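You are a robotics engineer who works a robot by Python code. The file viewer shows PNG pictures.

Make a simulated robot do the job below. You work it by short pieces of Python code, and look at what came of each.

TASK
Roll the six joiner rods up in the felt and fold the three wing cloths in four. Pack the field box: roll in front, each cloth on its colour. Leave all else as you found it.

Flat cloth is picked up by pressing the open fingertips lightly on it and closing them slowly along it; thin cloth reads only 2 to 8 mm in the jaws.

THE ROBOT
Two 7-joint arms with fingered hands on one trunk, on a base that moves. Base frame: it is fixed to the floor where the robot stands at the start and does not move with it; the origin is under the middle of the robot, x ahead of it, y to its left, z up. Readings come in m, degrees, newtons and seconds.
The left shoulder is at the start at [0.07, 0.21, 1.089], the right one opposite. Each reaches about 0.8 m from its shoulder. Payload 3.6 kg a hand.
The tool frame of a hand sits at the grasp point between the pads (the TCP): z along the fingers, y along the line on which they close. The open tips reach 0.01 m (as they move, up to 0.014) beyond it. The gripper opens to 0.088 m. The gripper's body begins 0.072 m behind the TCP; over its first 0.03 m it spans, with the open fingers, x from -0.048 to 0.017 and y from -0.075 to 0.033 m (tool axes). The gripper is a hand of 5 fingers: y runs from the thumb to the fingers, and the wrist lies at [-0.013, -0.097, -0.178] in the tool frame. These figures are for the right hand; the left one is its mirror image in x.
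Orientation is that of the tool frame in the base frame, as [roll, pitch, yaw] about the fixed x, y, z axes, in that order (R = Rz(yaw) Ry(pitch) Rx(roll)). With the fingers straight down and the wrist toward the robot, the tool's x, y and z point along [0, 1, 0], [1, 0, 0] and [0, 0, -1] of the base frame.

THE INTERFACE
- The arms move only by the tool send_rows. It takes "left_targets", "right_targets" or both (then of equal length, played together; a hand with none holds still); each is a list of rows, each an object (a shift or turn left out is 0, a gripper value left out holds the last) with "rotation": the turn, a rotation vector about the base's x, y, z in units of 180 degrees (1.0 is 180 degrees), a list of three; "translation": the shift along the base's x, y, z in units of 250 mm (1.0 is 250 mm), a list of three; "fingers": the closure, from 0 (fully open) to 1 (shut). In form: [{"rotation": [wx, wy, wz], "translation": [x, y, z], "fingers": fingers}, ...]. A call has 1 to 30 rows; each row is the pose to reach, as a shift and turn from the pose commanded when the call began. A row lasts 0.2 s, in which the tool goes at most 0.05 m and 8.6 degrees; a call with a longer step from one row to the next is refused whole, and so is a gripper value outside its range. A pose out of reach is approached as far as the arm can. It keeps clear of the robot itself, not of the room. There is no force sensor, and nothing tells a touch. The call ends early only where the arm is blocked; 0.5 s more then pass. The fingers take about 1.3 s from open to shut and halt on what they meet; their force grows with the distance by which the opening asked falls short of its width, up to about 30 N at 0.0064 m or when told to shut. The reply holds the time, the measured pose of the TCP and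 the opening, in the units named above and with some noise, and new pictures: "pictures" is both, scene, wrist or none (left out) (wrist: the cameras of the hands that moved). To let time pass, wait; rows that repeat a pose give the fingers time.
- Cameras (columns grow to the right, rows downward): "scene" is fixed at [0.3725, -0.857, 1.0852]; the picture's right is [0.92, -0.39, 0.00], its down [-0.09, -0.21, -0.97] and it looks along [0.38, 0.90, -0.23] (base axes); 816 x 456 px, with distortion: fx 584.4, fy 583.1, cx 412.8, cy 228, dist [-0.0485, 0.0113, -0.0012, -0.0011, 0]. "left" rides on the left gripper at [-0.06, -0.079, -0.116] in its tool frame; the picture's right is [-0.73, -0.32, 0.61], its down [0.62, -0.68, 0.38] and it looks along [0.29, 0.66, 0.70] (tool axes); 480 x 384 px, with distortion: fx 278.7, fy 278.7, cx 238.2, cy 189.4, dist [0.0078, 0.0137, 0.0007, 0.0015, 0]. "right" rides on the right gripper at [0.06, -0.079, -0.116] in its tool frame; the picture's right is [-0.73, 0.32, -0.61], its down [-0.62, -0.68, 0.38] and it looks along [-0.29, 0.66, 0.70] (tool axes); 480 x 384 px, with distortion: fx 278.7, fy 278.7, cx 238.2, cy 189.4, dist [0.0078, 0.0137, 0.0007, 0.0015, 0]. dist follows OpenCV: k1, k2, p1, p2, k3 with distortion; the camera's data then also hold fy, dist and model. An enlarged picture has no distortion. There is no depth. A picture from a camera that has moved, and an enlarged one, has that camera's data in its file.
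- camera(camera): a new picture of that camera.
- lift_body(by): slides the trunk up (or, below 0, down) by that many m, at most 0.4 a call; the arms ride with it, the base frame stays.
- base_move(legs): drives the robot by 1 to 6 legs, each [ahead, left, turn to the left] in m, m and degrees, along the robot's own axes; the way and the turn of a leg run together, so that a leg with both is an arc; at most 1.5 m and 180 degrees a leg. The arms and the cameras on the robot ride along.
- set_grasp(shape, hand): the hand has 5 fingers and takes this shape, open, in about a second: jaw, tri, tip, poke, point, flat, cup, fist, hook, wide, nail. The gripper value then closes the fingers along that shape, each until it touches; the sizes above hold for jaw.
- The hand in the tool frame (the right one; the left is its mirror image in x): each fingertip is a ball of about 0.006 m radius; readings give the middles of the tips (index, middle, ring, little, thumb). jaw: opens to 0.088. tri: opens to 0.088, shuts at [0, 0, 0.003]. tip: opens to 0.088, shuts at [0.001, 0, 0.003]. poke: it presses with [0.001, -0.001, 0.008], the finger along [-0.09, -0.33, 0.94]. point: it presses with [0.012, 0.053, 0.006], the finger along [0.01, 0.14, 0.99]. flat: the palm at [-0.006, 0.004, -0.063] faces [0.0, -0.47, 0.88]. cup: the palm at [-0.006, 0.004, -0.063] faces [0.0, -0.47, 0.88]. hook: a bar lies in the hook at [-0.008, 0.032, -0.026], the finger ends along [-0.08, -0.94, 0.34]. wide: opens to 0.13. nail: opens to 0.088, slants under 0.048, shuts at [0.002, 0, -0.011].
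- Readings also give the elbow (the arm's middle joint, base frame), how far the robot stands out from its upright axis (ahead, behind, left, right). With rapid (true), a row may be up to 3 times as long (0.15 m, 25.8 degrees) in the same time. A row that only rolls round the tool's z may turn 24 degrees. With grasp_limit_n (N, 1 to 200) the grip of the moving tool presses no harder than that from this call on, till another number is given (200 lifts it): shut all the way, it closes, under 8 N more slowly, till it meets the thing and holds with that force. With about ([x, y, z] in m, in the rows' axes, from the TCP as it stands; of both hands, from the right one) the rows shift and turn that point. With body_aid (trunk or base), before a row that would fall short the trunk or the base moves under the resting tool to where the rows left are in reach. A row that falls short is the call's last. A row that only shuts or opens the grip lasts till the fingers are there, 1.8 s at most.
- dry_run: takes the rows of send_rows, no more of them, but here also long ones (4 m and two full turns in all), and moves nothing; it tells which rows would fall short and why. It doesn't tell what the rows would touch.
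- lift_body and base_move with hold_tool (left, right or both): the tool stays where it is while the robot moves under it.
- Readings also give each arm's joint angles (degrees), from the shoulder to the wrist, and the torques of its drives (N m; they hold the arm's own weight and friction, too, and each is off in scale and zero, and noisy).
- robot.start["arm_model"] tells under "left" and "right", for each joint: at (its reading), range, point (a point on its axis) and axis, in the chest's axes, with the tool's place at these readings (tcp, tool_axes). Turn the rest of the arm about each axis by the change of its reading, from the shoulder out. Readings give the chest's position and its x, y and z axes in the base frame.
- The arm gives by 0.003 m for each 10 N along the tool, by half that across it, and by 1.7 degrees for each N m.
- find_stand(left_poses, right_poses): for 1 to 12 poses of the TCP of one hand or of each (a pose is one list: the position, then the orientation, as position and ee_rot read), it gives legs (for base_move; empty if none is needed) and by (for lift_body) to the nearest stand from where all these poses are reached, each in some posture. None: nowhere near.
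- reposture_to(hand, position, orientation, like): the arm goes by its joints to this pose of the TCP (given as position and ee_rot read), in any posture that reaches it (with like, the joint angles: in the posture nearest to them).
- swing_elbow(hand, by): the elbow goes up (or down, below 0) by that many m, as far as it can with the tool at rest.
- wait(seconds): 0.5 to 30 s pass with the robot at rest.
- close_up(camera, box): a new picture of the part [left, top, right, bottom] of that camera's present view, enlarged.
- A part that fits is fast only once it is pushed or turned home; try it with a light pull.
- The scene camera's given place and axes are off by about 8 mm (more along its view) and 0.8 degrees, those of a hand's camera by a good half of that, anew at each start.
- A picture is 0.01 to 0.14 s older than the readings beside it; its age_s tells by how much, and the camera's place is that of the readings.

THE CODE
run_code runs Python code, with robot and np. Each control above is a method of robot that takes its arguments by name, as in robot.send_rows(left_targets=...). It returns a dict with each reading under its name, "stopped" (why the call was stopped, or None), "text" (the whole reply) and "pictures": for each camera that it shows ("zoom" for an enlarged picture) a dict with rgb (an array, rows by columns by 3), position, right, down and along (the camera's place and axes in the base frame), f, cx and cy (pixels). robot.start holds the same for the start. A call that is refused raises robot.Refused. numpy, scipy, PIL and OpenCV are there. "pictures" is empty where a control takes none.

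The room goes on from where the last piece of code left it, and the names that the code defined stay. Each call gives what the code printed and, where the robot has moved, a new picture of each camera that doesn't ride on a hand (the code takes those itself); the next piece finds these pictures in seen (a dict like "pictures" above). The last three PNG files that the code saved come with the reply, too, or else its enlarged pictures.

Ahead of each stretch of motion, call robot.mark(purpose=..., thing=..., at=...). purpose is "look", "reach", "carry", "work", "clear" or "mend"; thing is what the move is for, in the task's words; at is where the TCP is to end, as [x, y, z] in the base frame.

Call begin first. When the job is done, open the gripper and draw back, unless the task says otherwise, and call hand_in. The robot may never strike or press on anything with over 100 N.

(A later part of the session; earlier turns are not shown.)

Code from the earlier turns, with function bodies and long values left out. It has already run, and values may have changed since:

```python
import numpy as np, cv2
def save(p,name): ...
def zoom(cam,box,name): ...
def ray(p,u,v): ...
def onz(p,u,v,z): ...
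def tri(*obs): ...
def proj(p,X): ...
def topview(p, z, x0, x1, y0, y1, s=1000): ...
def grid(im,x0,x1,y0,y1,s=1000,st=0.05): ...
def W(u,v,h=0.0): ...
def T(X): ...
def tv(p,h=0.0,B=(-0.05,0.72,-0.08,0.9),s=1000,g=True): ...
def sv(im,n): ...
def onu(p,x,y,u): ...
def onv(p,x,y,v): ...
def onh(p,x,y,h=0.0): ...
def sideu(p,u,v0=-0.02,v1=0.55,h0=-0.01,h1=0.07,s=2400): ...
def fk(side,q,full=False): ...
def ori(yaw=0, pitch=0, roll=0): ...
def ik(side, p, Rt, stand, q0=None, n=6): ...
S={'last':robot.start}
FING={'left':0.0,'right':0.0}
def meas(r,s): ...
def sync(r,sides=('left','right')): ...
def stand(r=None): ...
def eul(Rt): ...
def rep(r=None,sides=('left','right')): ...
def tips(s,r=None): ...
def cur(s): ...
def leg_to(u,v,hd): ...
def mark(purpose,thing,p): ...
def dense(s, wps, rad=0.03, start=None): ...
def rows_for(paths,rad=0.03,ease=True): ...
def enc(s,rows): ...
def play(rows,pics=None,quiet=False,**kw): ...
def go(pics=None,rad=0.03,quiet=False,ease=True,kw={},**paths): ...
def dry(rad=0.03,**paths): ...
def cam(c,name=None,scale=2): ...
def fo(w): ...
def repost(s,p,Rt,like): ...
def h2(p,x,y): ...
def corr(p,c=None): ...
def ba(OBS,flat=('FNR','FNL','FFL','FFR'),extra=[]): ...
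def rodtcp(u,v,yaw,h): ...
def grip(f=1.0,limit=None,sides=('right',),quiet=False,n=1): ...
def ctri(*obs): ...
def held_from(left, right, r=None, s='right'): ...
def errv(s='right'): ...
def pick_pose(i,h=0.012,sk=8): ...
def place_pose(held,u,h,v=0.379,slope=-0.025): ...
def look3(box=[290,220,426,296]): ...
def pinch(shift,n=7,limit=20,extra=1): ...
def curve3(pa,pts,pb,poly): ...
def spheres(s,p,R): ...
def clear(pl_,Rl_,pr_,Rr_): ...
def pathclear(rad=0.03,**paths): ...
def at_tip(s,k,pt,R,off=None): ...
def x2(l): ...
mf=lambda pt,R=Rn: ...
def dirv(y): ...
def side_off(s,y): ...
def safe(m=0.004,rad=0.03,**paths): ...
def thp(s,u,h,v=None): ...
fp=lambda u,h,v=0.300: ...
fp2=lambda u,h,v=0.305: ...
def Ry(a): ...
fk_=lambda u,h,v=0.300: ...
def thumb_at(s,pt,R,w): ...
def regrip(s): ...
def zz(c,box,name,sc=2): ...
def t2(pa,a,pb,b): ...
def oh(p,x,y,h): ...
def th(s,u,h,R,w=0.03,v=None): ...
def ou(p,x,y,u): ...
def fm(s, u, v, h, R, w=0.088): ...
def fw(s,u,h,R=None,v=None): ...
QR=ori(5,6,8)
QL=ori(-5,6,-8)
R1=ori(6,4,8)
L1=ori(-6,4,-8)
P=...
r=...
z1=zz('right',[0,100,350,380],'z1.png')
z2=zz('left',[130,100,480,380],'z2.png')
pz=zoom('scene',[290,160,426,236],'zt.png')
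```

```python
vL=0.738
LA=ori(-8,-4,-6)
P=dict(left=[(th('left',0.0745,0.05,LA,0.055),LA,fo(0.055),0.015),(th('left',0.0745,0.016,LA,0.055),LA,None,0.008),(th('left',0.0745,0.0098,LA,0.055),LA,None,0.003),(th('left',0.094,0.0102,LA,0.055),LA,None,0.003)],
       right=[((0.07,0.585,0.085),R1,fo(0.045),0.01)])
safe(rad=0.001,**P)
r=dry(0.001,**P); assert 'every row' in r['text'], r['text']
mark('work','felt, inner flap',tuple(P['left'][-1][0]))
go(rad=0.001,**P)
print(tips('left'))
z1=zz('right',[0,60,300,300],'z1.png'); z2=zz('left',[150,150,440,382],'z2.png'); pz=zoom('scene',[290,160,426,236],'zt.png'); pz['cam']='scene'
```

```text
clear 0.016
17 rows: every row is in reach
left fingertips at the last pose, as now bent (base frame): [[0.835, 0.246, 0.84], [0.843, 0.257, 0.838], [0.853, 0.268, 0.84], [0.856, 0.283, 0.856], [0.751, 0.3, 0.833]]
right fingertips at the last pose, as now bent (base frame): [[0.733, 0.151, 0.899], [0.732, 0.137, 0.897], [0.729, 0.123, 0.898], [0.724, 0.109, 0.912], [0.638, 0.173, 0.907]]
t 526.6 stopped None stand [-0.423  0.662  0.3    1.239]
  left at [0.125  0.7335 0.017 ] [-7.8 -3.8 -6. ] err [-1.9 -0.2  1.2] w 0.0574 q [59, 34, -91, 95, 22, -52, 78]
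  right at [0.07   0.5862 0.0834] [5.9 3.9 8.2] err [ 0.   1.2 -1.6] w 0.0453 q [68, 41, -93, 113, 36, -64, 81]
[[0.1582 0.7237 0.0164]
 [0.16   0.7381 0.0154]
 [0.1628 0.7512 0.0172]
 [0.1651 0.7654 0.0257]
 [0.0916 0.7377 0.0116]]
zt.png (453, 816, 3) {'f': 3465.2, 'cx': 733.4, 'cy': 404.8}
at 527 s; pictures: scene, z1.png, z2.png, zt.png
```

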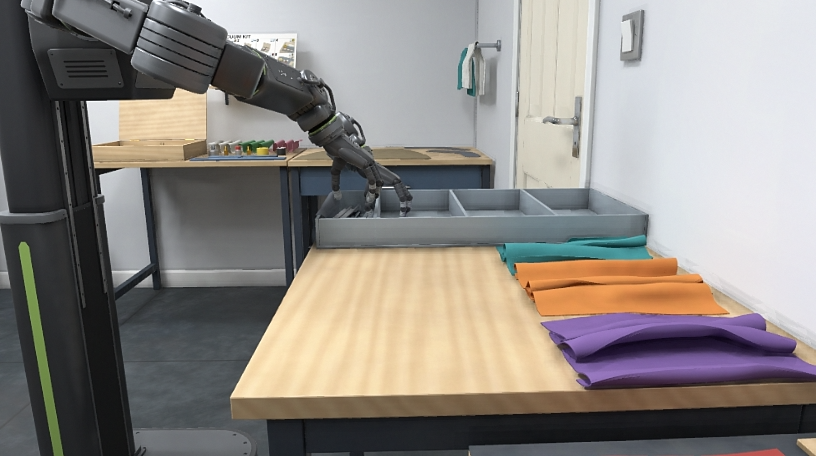

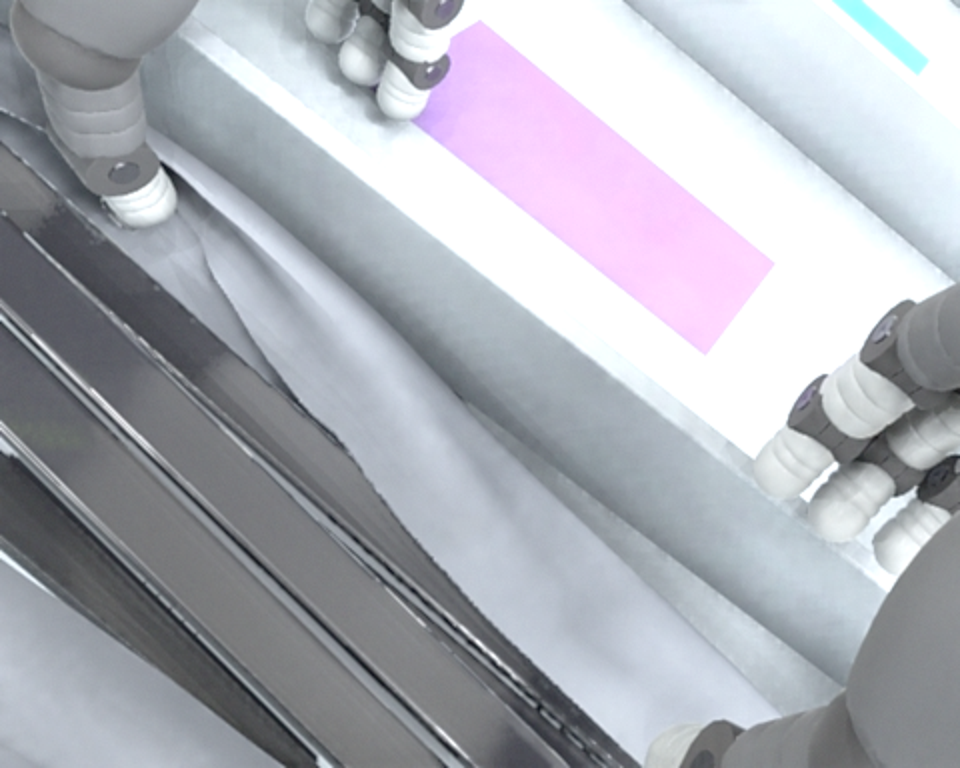

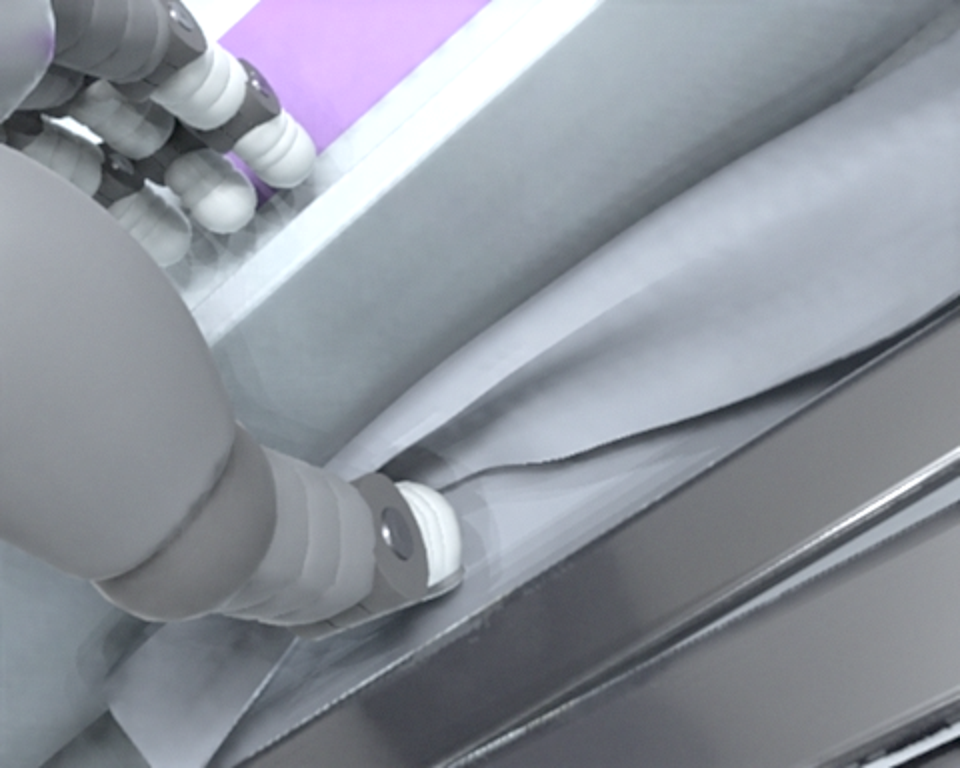

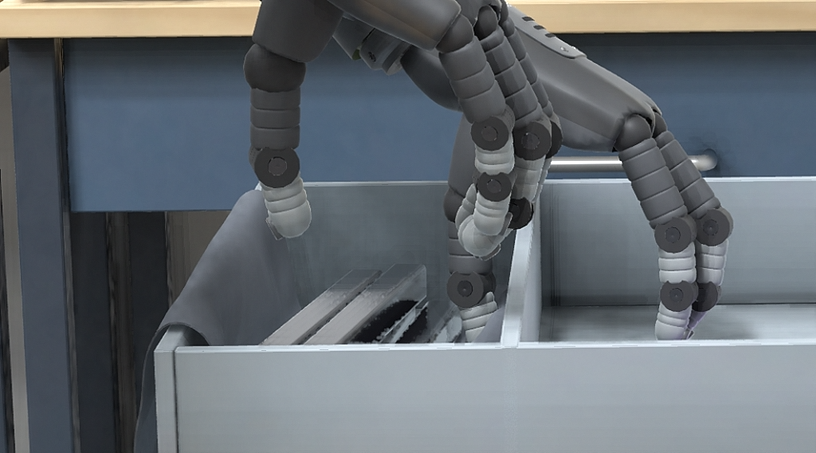

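```python
LB=ori(-6,-14,-5)
P=dict(left=[(th('left',0.1005,0.0115,LA,0.055),LA,None,0.003),(th('left',0.1025,0.018,LA,0.055),LA,None,0.003),(th('left',0.1025,0.043,LB,0.04),LB,fo(0.04),0.003)])
safe(rad=0.001,**P)
go(rad=0.001,**P)
print(tips('left'))
z1=zz('right',[0,60,300,300],'z1.png'); z2=zz('left',[150,150,440,382],'z2.png'); pz=zoom('scene',[290,160,426,236],'zt.png'); pz['cam']='scene'
```

```text
clear 0.047
t 530.6 stopped None stand [-0.423  0.662  0.3    1.238]
  left at [0.1266 0.735  0.0537] [ -6.1 -13.9  -5. ] err [-0.2 -0.8  1.2] w 0.0411 q [58, 37, -90, 104, 8, -58, 86]
[[0.1516 0.727  0.0579]
 [0.1537 0.7412 0.0563]
 [0.155  0.7556 0.0575]
 [0.1563 0.7676 0.0666]
 [0.0978 0.7378 0.0441]]
zt.png (453, 816, 3) {'f': 3465.2, 'cx': 733.4, 'cy': 404.8}
at 531 s; pictures: scene, z1.png, z2.png, zt.png
```

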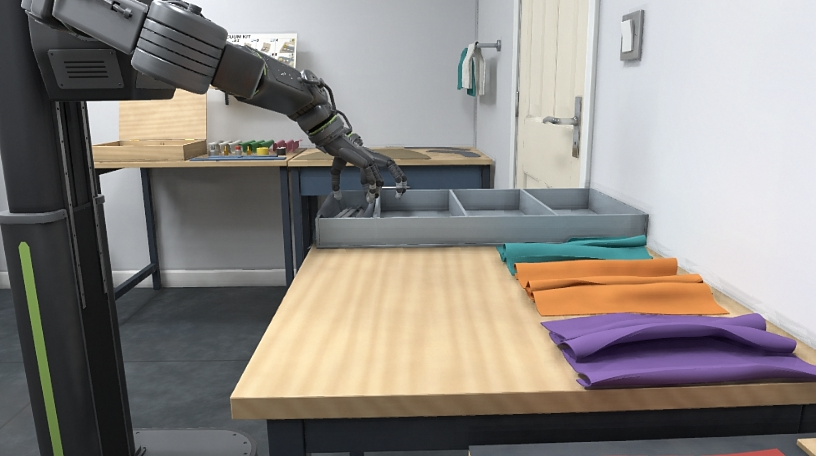

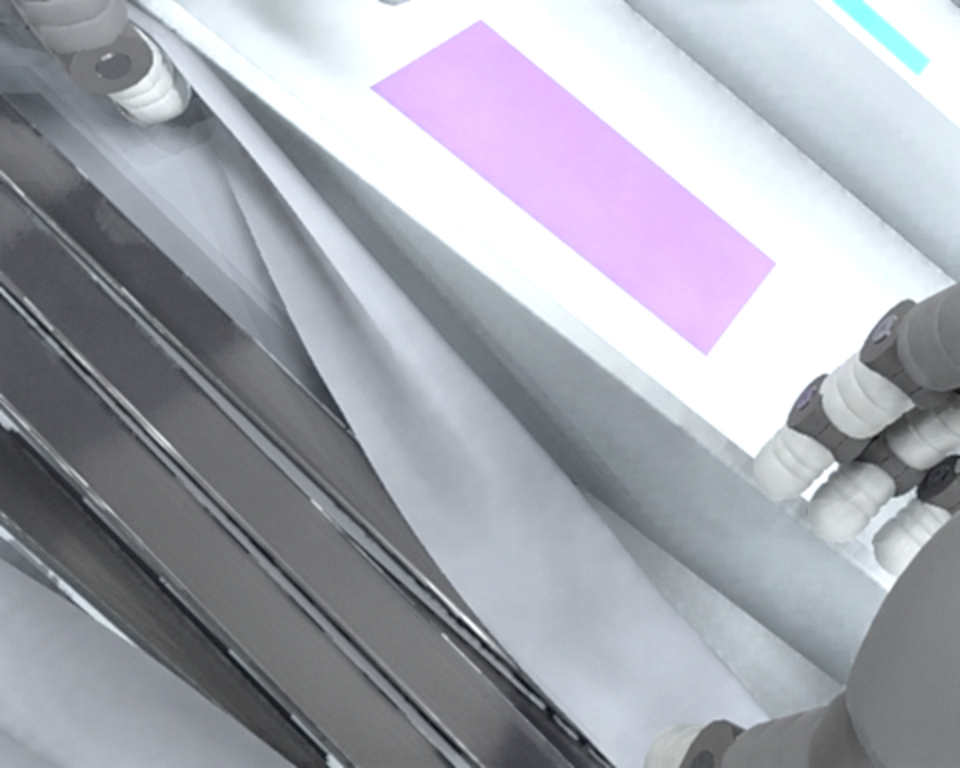

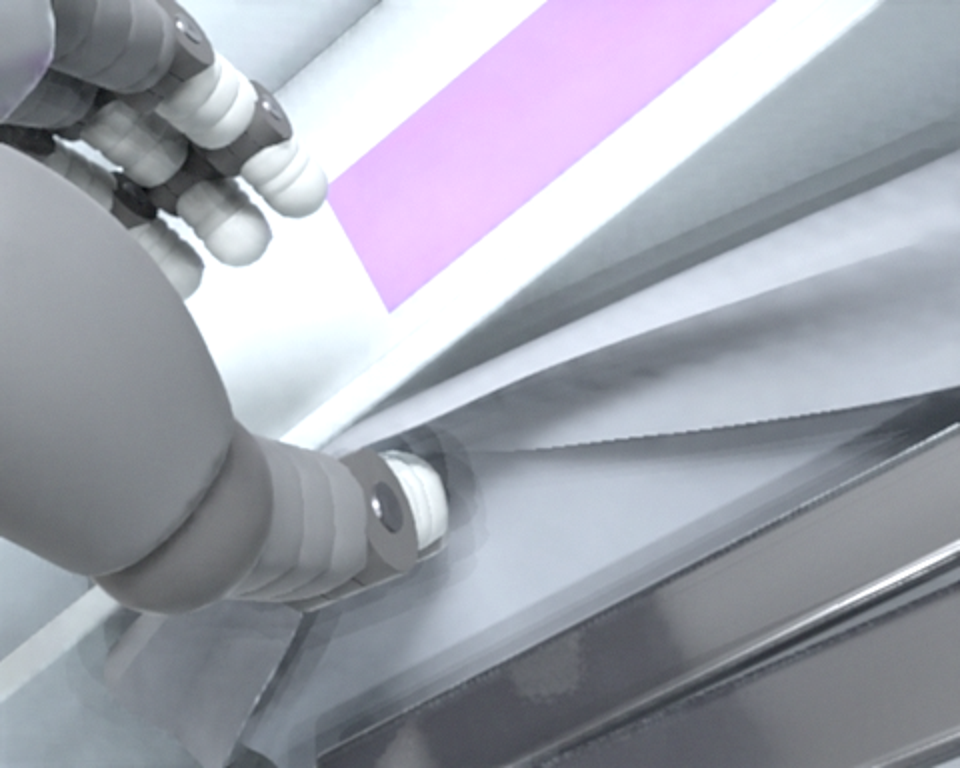

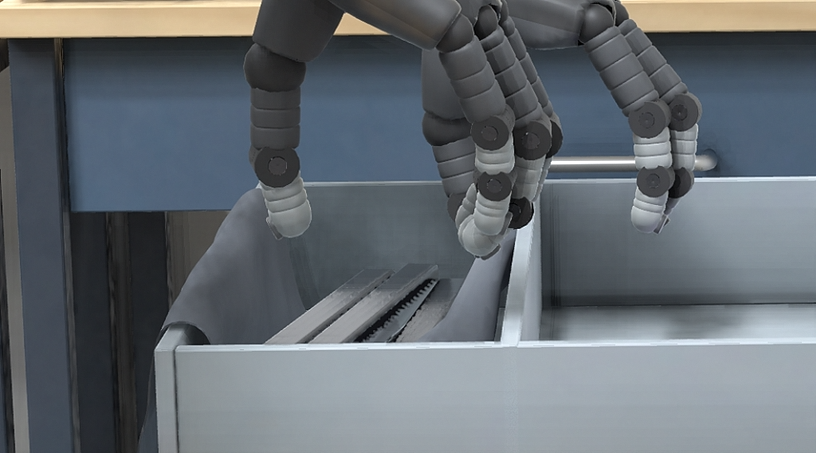

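```python
rows=[]
for i,(u,h,w,pit) in enumerate([(0.1025,0.045,0.034,-17),(0.1025,0.0465,0.028,-20),(0.1025,0.048,0.022,-23),(0.1025,0.049,0.016,-25),(0.1025,0.0495,0.012,-26)]):
    R=ori(-4,pit,-3); rows.append((th('left',u,h,R,w),R,fo(w)))
mark('reach','felt, inner flap',tuple(rows[-1][0]))
play({'left':rows},grasp_limit_n=15)
print(tips('left'))
z1=zz('right',[0,20,180,164],'z1.png'); z2=zz('left',[180,170,380,330],'z2.png'); pz=zoom('scene',[330,160,410,216],'zt.png'); pz['cam']='scene'
```

```text
t 532.4 stopped None stand [-0.423  0.662  0.3    1.239]
  left at [0.1112 0.7392 0.0589] [ -4.1 -26.2  -2.8] err [-0.6  1.7  1.2] w 0.0167 q [52, 38, -91, 108, -14, -66, 95]
[[0.1236 0.7327 0.0626]
 [0.1244 0.747  0.0615]
 [0.1251 0.7613 0.0619]
 [0.122  0.7748 0.0724]
 [0.0961 0.74   0.0494]]
zt.png (453, 816, 3) {'f': 4706.5, 'cx': 752.8, 'cy': 549.1}
at 532 s; pictures: scene, z1.png, z2.png, zt.png
```

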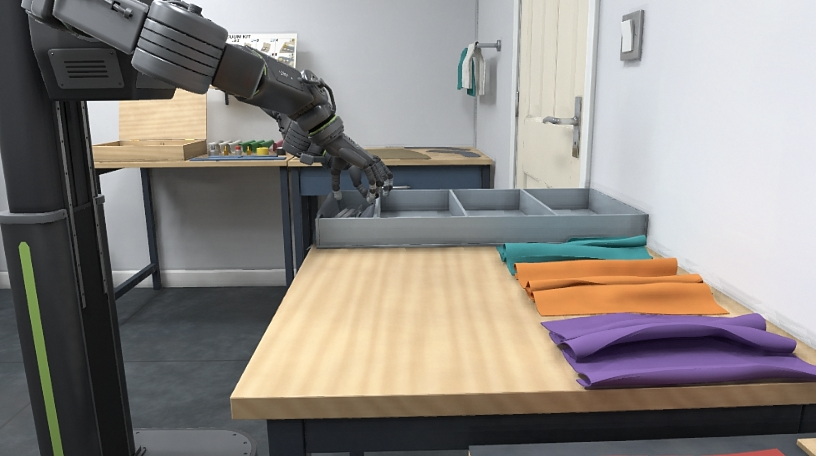

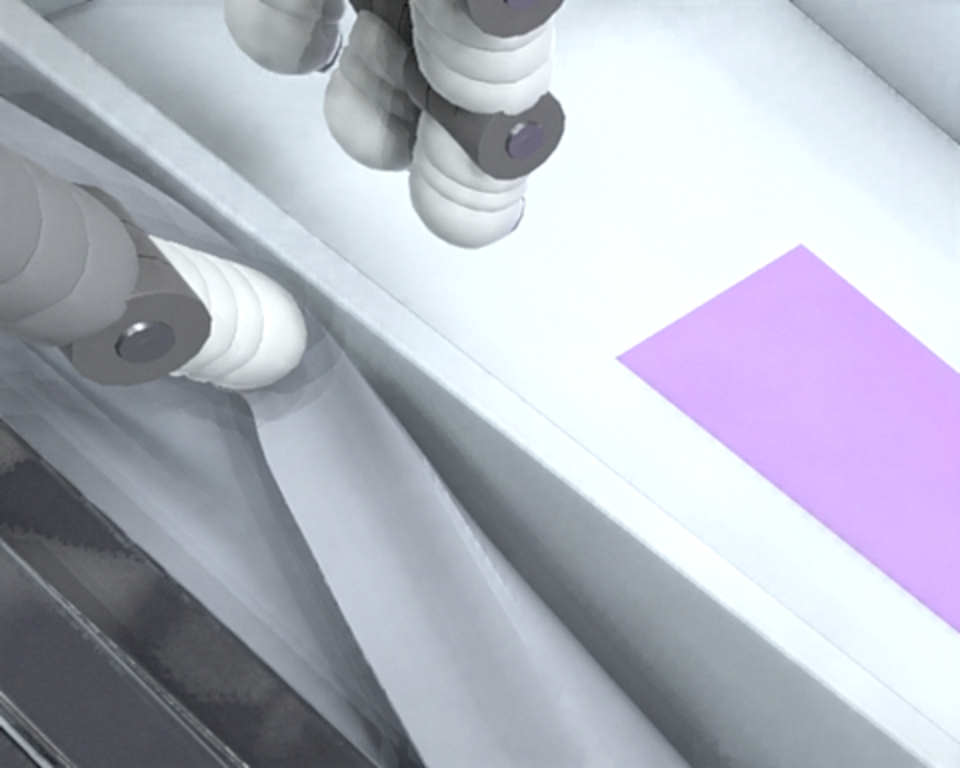

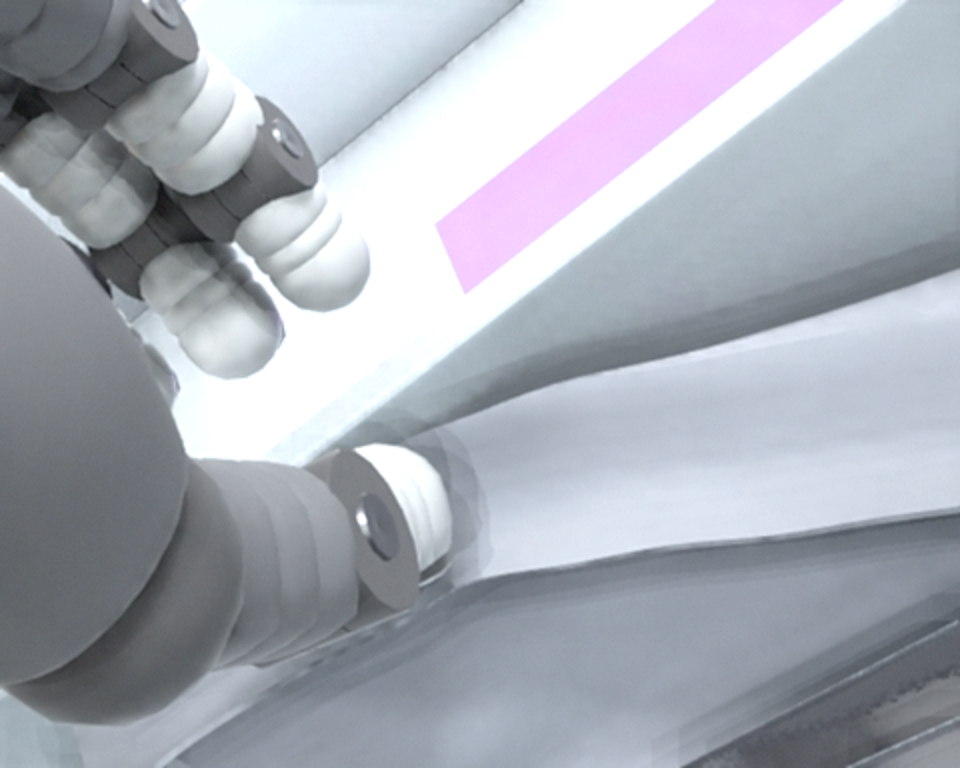

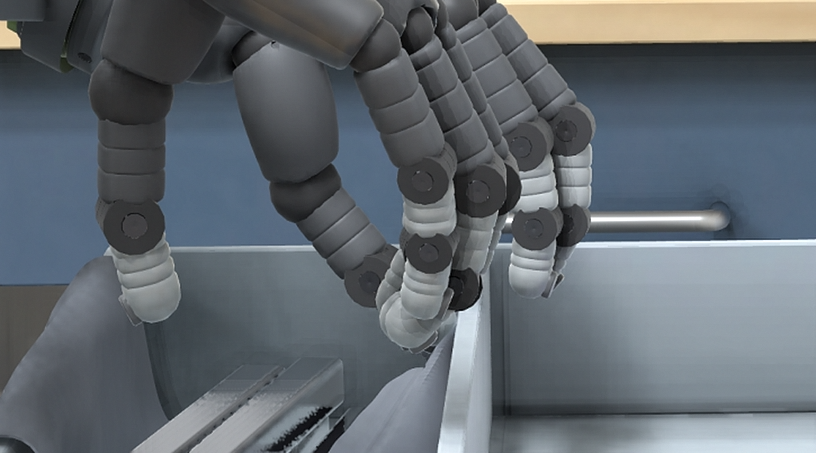

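```python
edgeL=[(180,755),(300,670),(430,600),(500,575),(600,560),(750,540),(955,512)]
foldL=[(420,432),(560,382),(700,350),(955,270)]
for q in curve3(z1,[(255,410),(275,480),(330,590),(380,690),(415,760)],z2,edgeL): print('edge',np.round(q[0],4),q[1])
for q in curve3(z1,[(345,350),(420,450),(520,580),(680,755)],z2,foldL): print('fold',np.round(q[0],4),q[1])
pr=cam('right','r.png'); pl=cam('left','l.png')
```

```text
edge [0.0988 0.7388 0.0334] 0.1
edge [0.0915 0.7283 0.0359] 0.0
edge [0.0858 0.7148 0.033 ] 0.1
edge [0.0806 0.7025 0.0302] 0.4
edge [0.0771 0.694  0.0281] 5.2
fold [0.1048 0.7308 0.048 ] 0.3
fold [0.102  0.7172 0.0452] 0.3
fold [0.1008 0.7006 0.0375] 0.1
fold [0.1051 0.6757 0.0196] 25.0
at 532 s; pictures: r.png, l.png
```

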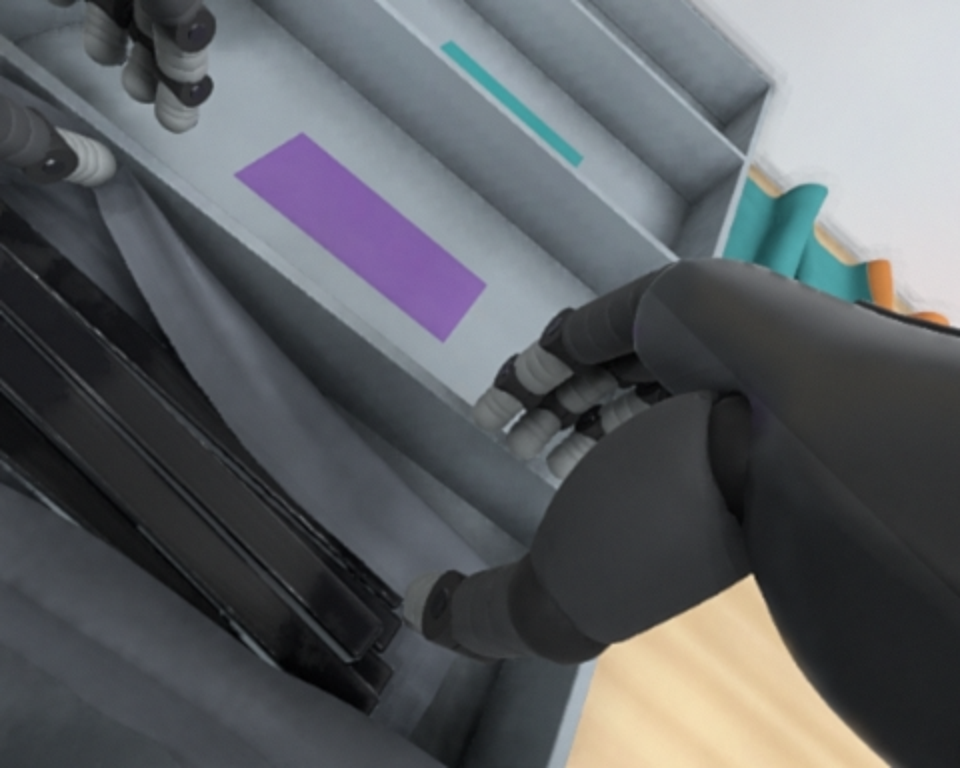

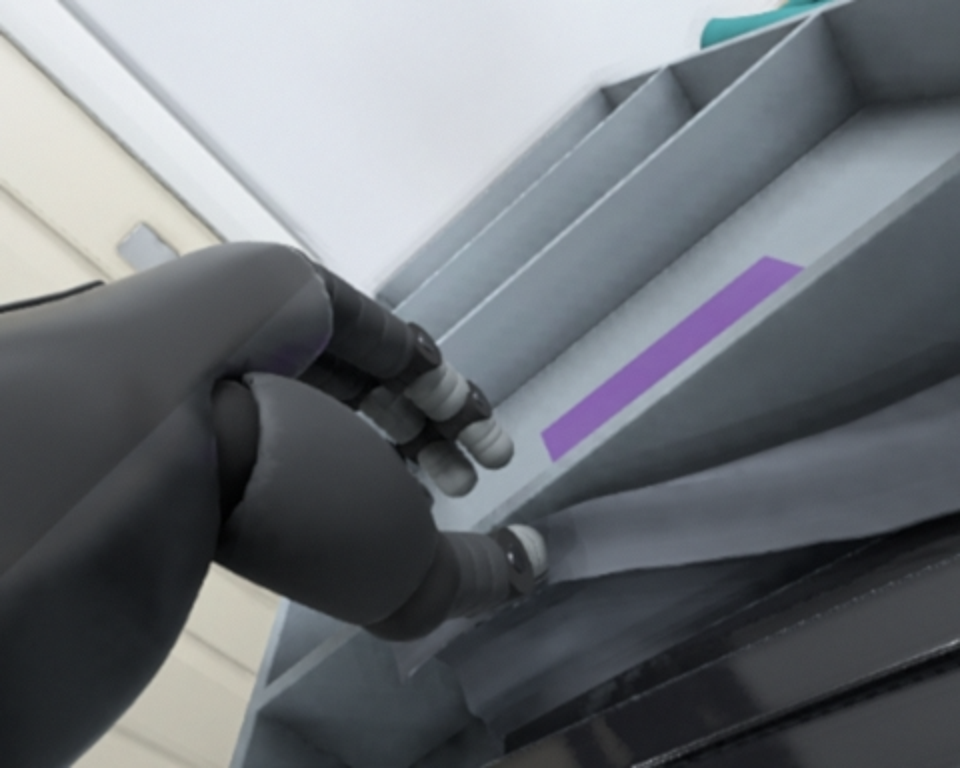

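```python
z1=zz('right',[100,200,330,384],'z1.png')
print('rim',oh(pr,300,285,.052),oh(pr,550,490,.052))
print('floor line',oh(pr,400,440,.005),oh(pr,520,540,.005))
print('fold',[oh(pr,*xy,.014)[:2] for xy in [(330,400),(400,475),(485,560)]])
print('edge',[oh(pr,*xy,.021)[:2] for xy in [(240,445),(320,520),(395,590)]])
print('top far',[oh(pr,*xy,.031)[:2] for xy in [(5,250),(200,445),(382,630)]])
print('top2 near',[oh(pr,*xy,.031)[:2] for xy in [(140,530),(370,712)]])
print('felt side',[oh(pr,*xy,.007)[:2] for xy in [(420,725),(460,665)]])
```

```text
rim [0.1087 0.6674 0.052 ] [0.1072 0.555  0.052 ]
floor line [0.1116 0.6051 0.005 ] [0.1093 0.5379 0.005 ]
fold [array([0.1016, 0.6371]), array([0.0946, 0.5978]), array([0.0882, 0.5513])]
edge [array([0.0643, 0.6489]), array([0.0602, 0.6124]), array([0.0564, 0.5777])]
top far [array([0.0659, 0.7377]), array([0.0535, 0.6563]), array([0.0414, 0.5772])]
top2 near [array([0.0256, 0.651 ]), array([0.0218, 0.568 ])]
felt side [array([0.0303, 0.5432]), array([0.0532, 0.5393])]
at 532 s; pictures: z1.png
```

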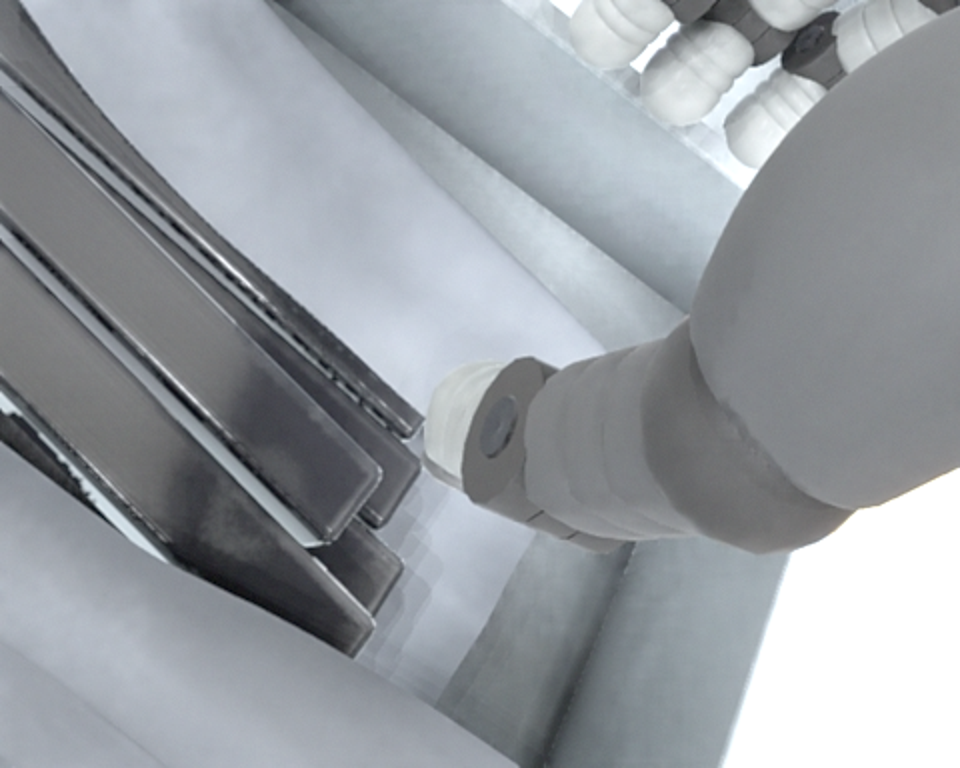

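```python
def zw(w): return 0.003-0.0143*(max(w-0.08,0)/0.05)**1.5
def fW(w): return 1-w/0.13
def fmw(s,u,v,h,R,w):
    sg=1 if s=='right' else -1
    return at_tip(s,1,(u,v,h),R,(-0.0095*sg,w/2+0.006,zw(w)))
def dens(keys,step=(0.004,0.004,0.012,5)):
    out=[]
    for a,b in zip(keys[:-1],keys[1:]):
        a=np.array(a,float);b=np.array(b,float); n=int(np.ceil(np.max(np.abs(b-a)/np.array(step))-1e-9))
        out+=[a+(b-a)*(i+1)/n for i in range(n)]
    return out
keys1=[(0.093,0.040,0.13,10),(0.097,0.031,0.13,10),(0.097,0.013,0.13,10),(0.086,0.0128,0.13,14),(0.075,0.0135,0.125,22)]
keys2=[keys1[-1],(0.073,0.018,0.105,30),(0.072,0.022,0.085,35),(0.072,0.023,0.068,38),(0.072,0.022,0.05,40),(0.073,0.019,0.032,38),(0.074,0.017,0.022,36),(0.075,0.015,0.016,28)]
vf=0.574
def rowsR(keys,step=(0.004,0.005,0.012,5)):
    out=[]
    for u,h,w,p in dens(keys,step):
        R=ori(2,p,7); out.append((fmw('right',u,vf,h,R,w),R,fW(w)))
    return out
A=rowsR(keys1); B=rowsR(keys2)
pL,RL_=cur('left')
for (p,R,f),k in zip(A+B,dens(keys1,(0.004,0.005,0.012,5))+dens(keys2,(0.004,0.005,0.012,5))):
    w=k[2]; t=p+R@np.array((0,-(w/2+0.006),zw(w)))
    print(np.round(k,4),'thumb',np.round(t,4),'clear',round(clear(pL,RL_,p,R)[0],3))
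R=ori(2,10,7)
rr=[(fmw('right',0.093,vf,0.062,R,0.13),R,0.0)]+A[::2]+B
r=robot.dry_run(right_targets=enc('right',rr[:30])); print(len(rr),r['text'][:400])
```

```text
[ 0.095   0.0355  0.13   10.    ] thumb [-0.0449  0.5786  0.0613] clear 0.026
[ 0.097  0.031  0.13  10.   ] thumb [-0.0429  0.5786  0.0568] clear 0.023
[ 0.097   0.0265  0.13   10.    ] thumb [-0.0429  0.5786  0.0523] clear 0.021
[ 0.097  0.022  0.13  10.   ] thumb [-0.0429  0.5786  0.0478] clear 0.019
[ 0.097   0.0175  0.13   10.    ] thumb [-0.0429  0.5786  0.0433] clear 0.016
[ 0.097  0.013  0.13  10.   ] thumb [-0.0429  0.5786  0.0388] clear 0.015
[ 0.0933  0.0129  0.13   11.3333] thumb [-0.0459  0.5786  0.042 ] clear 0.016
[ 0.0897  0.0129  0.13   12.6667] thumb [-0.0489  0.5786  0.0451] clear 0.017
[8.60e-02 1.28e-02 1.30e-01 1.40e+01] thumb [-0.0517  0.5786  0.0483] clear 0.018
[8.23000e-02 1.30000e-02 1.28300e-01 1.66667e+01] thumb [-0.052   0.5787  0.0544] clear 0.021
[7.87000e-02 1.33000e-02 1.26700e-01 1.93333e+01] thumb [-0.052   0.5789  0.0603] clear 0.024
[7.50e-02 1.35e-02 1.25e-01 2.20e+01] thumb [-0.0518  0.579   0.0659] clear 0.027
[7.40e-02 1.58e-02 1.15e-01 2.60e+01] thumb [-0.0399  0.5795  0.0725] clear 0.036
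[7.30e-02 1.80e-02 1.05e-01 3.00e+01] thumb [-0.028   0.5799  0.0775] clear 0.047
[7.25e-02 2.00e-02 9.50e-02 3.25e+01] thumb [-0.0174  0.5803  0.0785] clear 0.056
[7.2e-02 2.2e-02 8.5e-02 3.5e+01] thumb [-0.0071  0.5807  0.0786] clear 0.064
[7.20e-02 2.25e-02 7.65e-02 3.65e+01] thumb [0.0013 0.581  0.0761] clear 0.068
[7.2e-02 2.3e-02 6.8e-02 3.8e+01] thumb [0.0094 0.5812 0.0732] clear 0.072
[7.20e-02 2.25e-02 5.90e-02 3.90e+01] thumb [0.0173 0.5815 0.0681] clear 0.075
[7.2e-02 2.2e-02 5.0e-02 4.0e+01] thumb [0.0249 0.5818 0.0627] clear 0.078
[7.25e-02 2.05e-02 4.10e-02 3.90e+01] thumb [0.0317 0.582  0.0548] clear 0.076
[7.3e-02 1.9e-02 3.2e-02 3.8e+01] thumb [0.0387 0.5822 0.047 ] clear 0.075
[7.4e-02 1.7e-02 2.2e-02 3.6e+01] thumb [0.0469 0.5825 0.0379] clear 0.072
[7.45e-02 1.60e-02 1.90e-02 3.20e+01] thumb [0.0485 0.5825 0.0334] clear 0.063
[7.5e-02 1.5e-02 1.6e-02 2.8e+01] thumb [0.0505 0.5826 0.0292] clear 0.054
20 every row is in reach
right fingertips at the last pose, as now bent (base frame): [[0.704, 0.156, 0.829], [0.7, 0.143, 0.828], [0.696, 0.129, 0.829], [0.697, 0.114, 0.836], [0.655, 0.169, 0.856]]
at 532 s; pictures: scene
```

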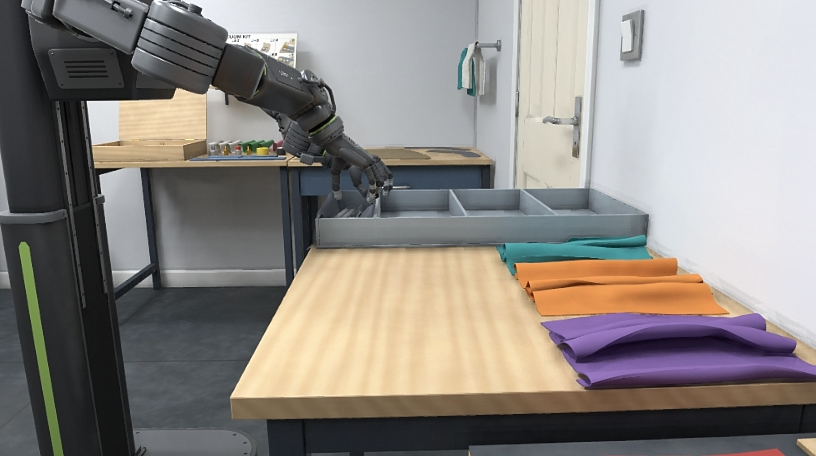

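```python
r=robot.set_grasp(shape='wide',hand='right'); S['last']=r; FING['right']=0.0
R=ori(2,10,7)
P=dict(right=[(fmw('right',0.093,vf,0.066,R,0.13),R,0.0,0.02),(fmw('right',0.093,vf,0.040,R,0.13),R,None,0.008)])
safe(rad=0.004,**P)
rows=rows_for(P,0.004,True)['right']+rowsR(keys1)+rowsR([keys1[-1],(0.073,0.018,0.105,25)])
mark('reach','felt, inner flap',tuple(rows[-1][0]))
play({'right':rows})
print(tips('right'),tips('left')[4])
z1=zz('right',[60,60,360,300],'z1.png'); pl=cam('left','l.png'); pz=zoom('scene',[290,160,426,236],'zt.png'); pz['cam']='scene'
```

```text
clear 0.03
t 538.5 stopped None stand [-0.423  0.662  0.3    1.24 ]
  right at [0.0185 0.5842 0.0407] [ 1.8 25.2  7.2] err [-0.8  2.4 -1.2] w 0.1076 q [67, 37, -94, 106, 57, -68, 77]
[[ 0.0733  0.5906  0.0186]
 [ 0.0753  0.5763  0.016 ]
 [ 0.0736  0.5618  0.0176]
 [ 0.0774  0.5472  0.0329]
 [-0.0326  0.582   0.0678]] [0.1001 0.7402 0.0491]
zt.png (453, 816, 3) {'f': 3465.2, 'cx': 733.4, 'cy': 404.8}
at 541 s; pictures: scene, z1.png, l.png, zt.png
```

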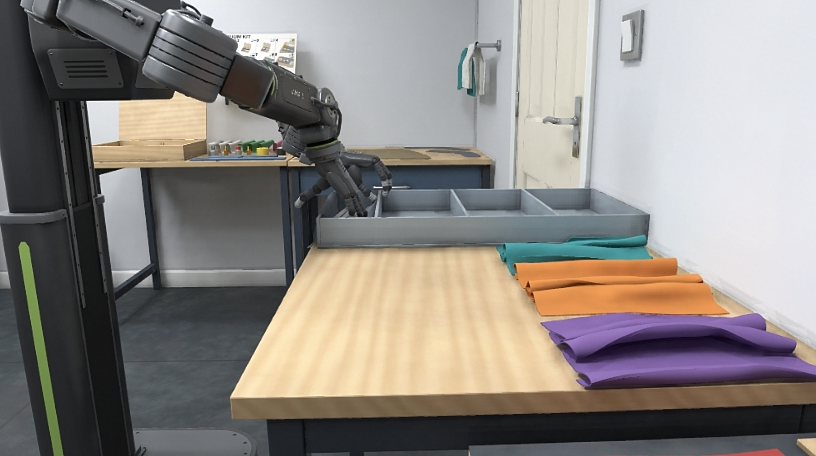

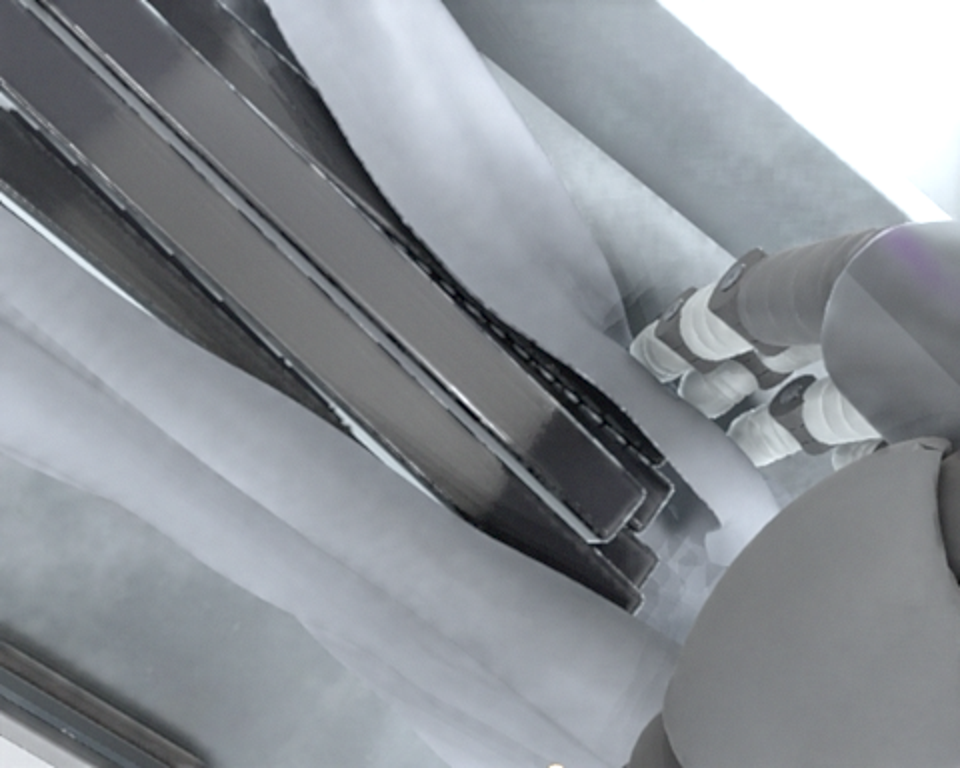

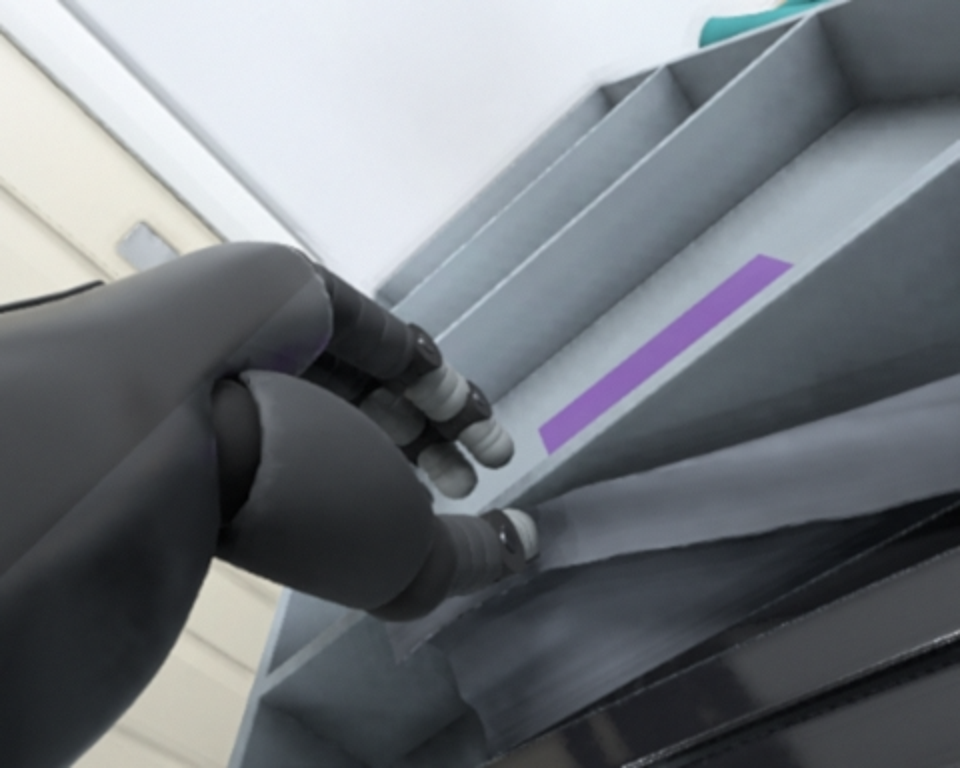

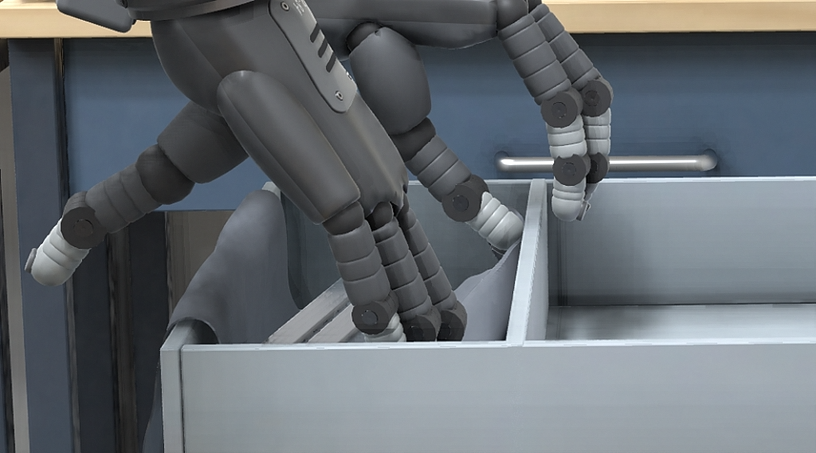

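```python
z3=zz('right',[200,130,325,230],'z3.png')
print(T(corr(z1)['position']))
for xy in [(330,110),(400,215),(500,315),(580,375),(650,440),(720,525)]:
    print(xy,[oh(z1,*xy,h)[:2] for h in (0.021,0.03,0.04)])
print('top far',oh(z1,645,492,.031),oh(z1,400,260,.031),'b3 far',oh(z1,672,485,.019),'b4',oh(z1,660,463,.019))
print('fold',[oh(z1,*xy,.015)[:2] for xy in [(480,55),(580,220),(625,310),(760,475)]])
```

```text
[3.000e-04 6.299e-01 1.847e-01]
(330, 110) [array([0.0702, 0.6685]), array([0.0663, 0.6664]), array([0.062, 0.664])]
(400, 215) [array([0.0621, 0.6468]), array([0.0587, 0.6459]), array([0.0549, 0.6448])]
(500, 315) [array([0.0583, 0.6206]), array([0.0551, 0.6211]), array([0.0516, 0.6217])]
(580, 375) [array([0.0585, 0.601 ]), array([0.0553, 0.6026]), array([0.0518, 0.6044])]
(650, 440) [array([0.0566, 0.5819]), array([0.0535, 0.5845]), array([0.05  , 0.5874])]
(720, 525) [array([0.0512, 0.5598]), array([0.0484, 0.5637]), array([0.0453, 0.568 ])]
top far [0.0444 0.5803 0.031 ] [0.0516 0.641  0.031 ] b3 far [0.0524 0.5723 0.019 ] b4 [0.0546 0.5769 0.019 ]
fold [array([0.1031, 0.655 ]), array([0.088 , 0.6184]), array([0.0782, 0.5998]), array([0.0675, 0.5551])]
at 543 s; pictures: z3.png
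```

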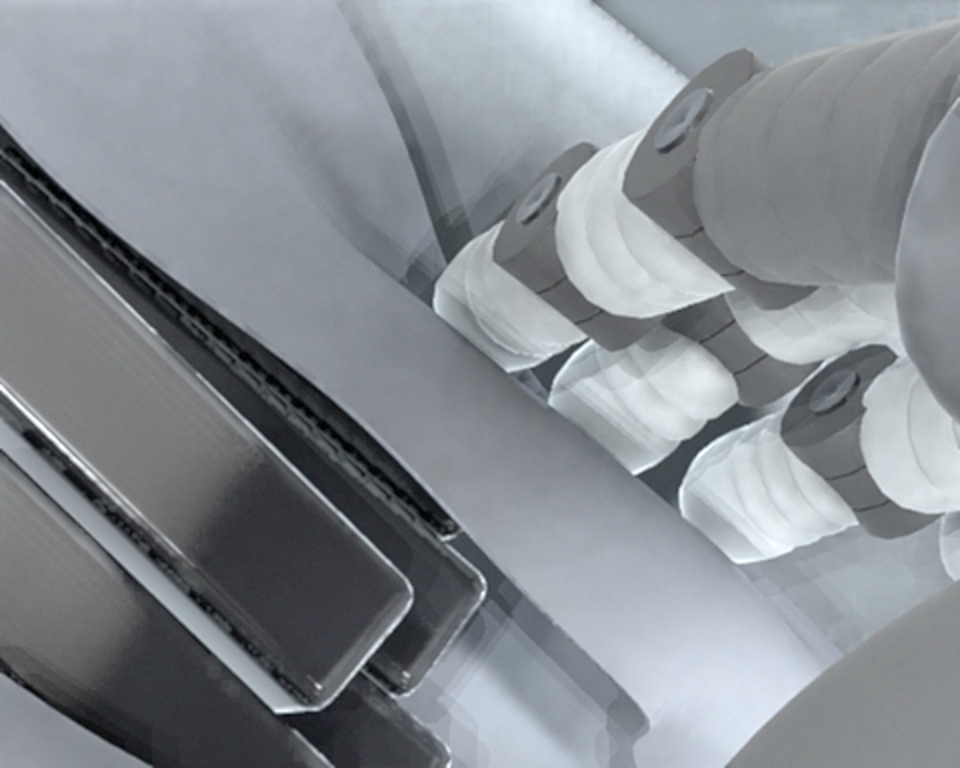

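```python
keys2=[(0.073,0.018,0.105,25),(0.069,0.023,0.088,27),(0.066,0.027,0.068,30),(0.065,0.029,0.046,29)]
play({'right':rowsR(keys2,(0.003,0.003,0.010,5))})
print(tips('right'),tips('left')[4])
z1b=zz('right',[60,100,360,340],'z1.png'); pl=cam('left','l.png'); pz=zoom('scene',[300,180,400,236],'zt.png'); pz['cam']='scene'
```

```text
t 545.0 stopped None stand [-0.423  0.662  0.3    1.24 ]
  right at [0.0408 0.5828 0.0459] [ 2.  29.2  7. ] err [-0.6  0.6 -0.8] w 0.0504 q [68, 34, -92, 98, 65, -70, 69]
[[0.0651 0.5893 0.0293]
 [0.0637 0.5748 0.028 ]
 [0.0654 0.5609 0.0293]
 [0.0722 0.5485 0.0366]
 [0.0094 0.5818 0.0617]] [0.1009 0.7401 0.0502]
zt.png (453, 816, 3) {'f': 4706.5, 'cx': 914.2, 'cy': 387.7}
at 546 s; pictures: scene, z1.png, l.png, zt.png
```

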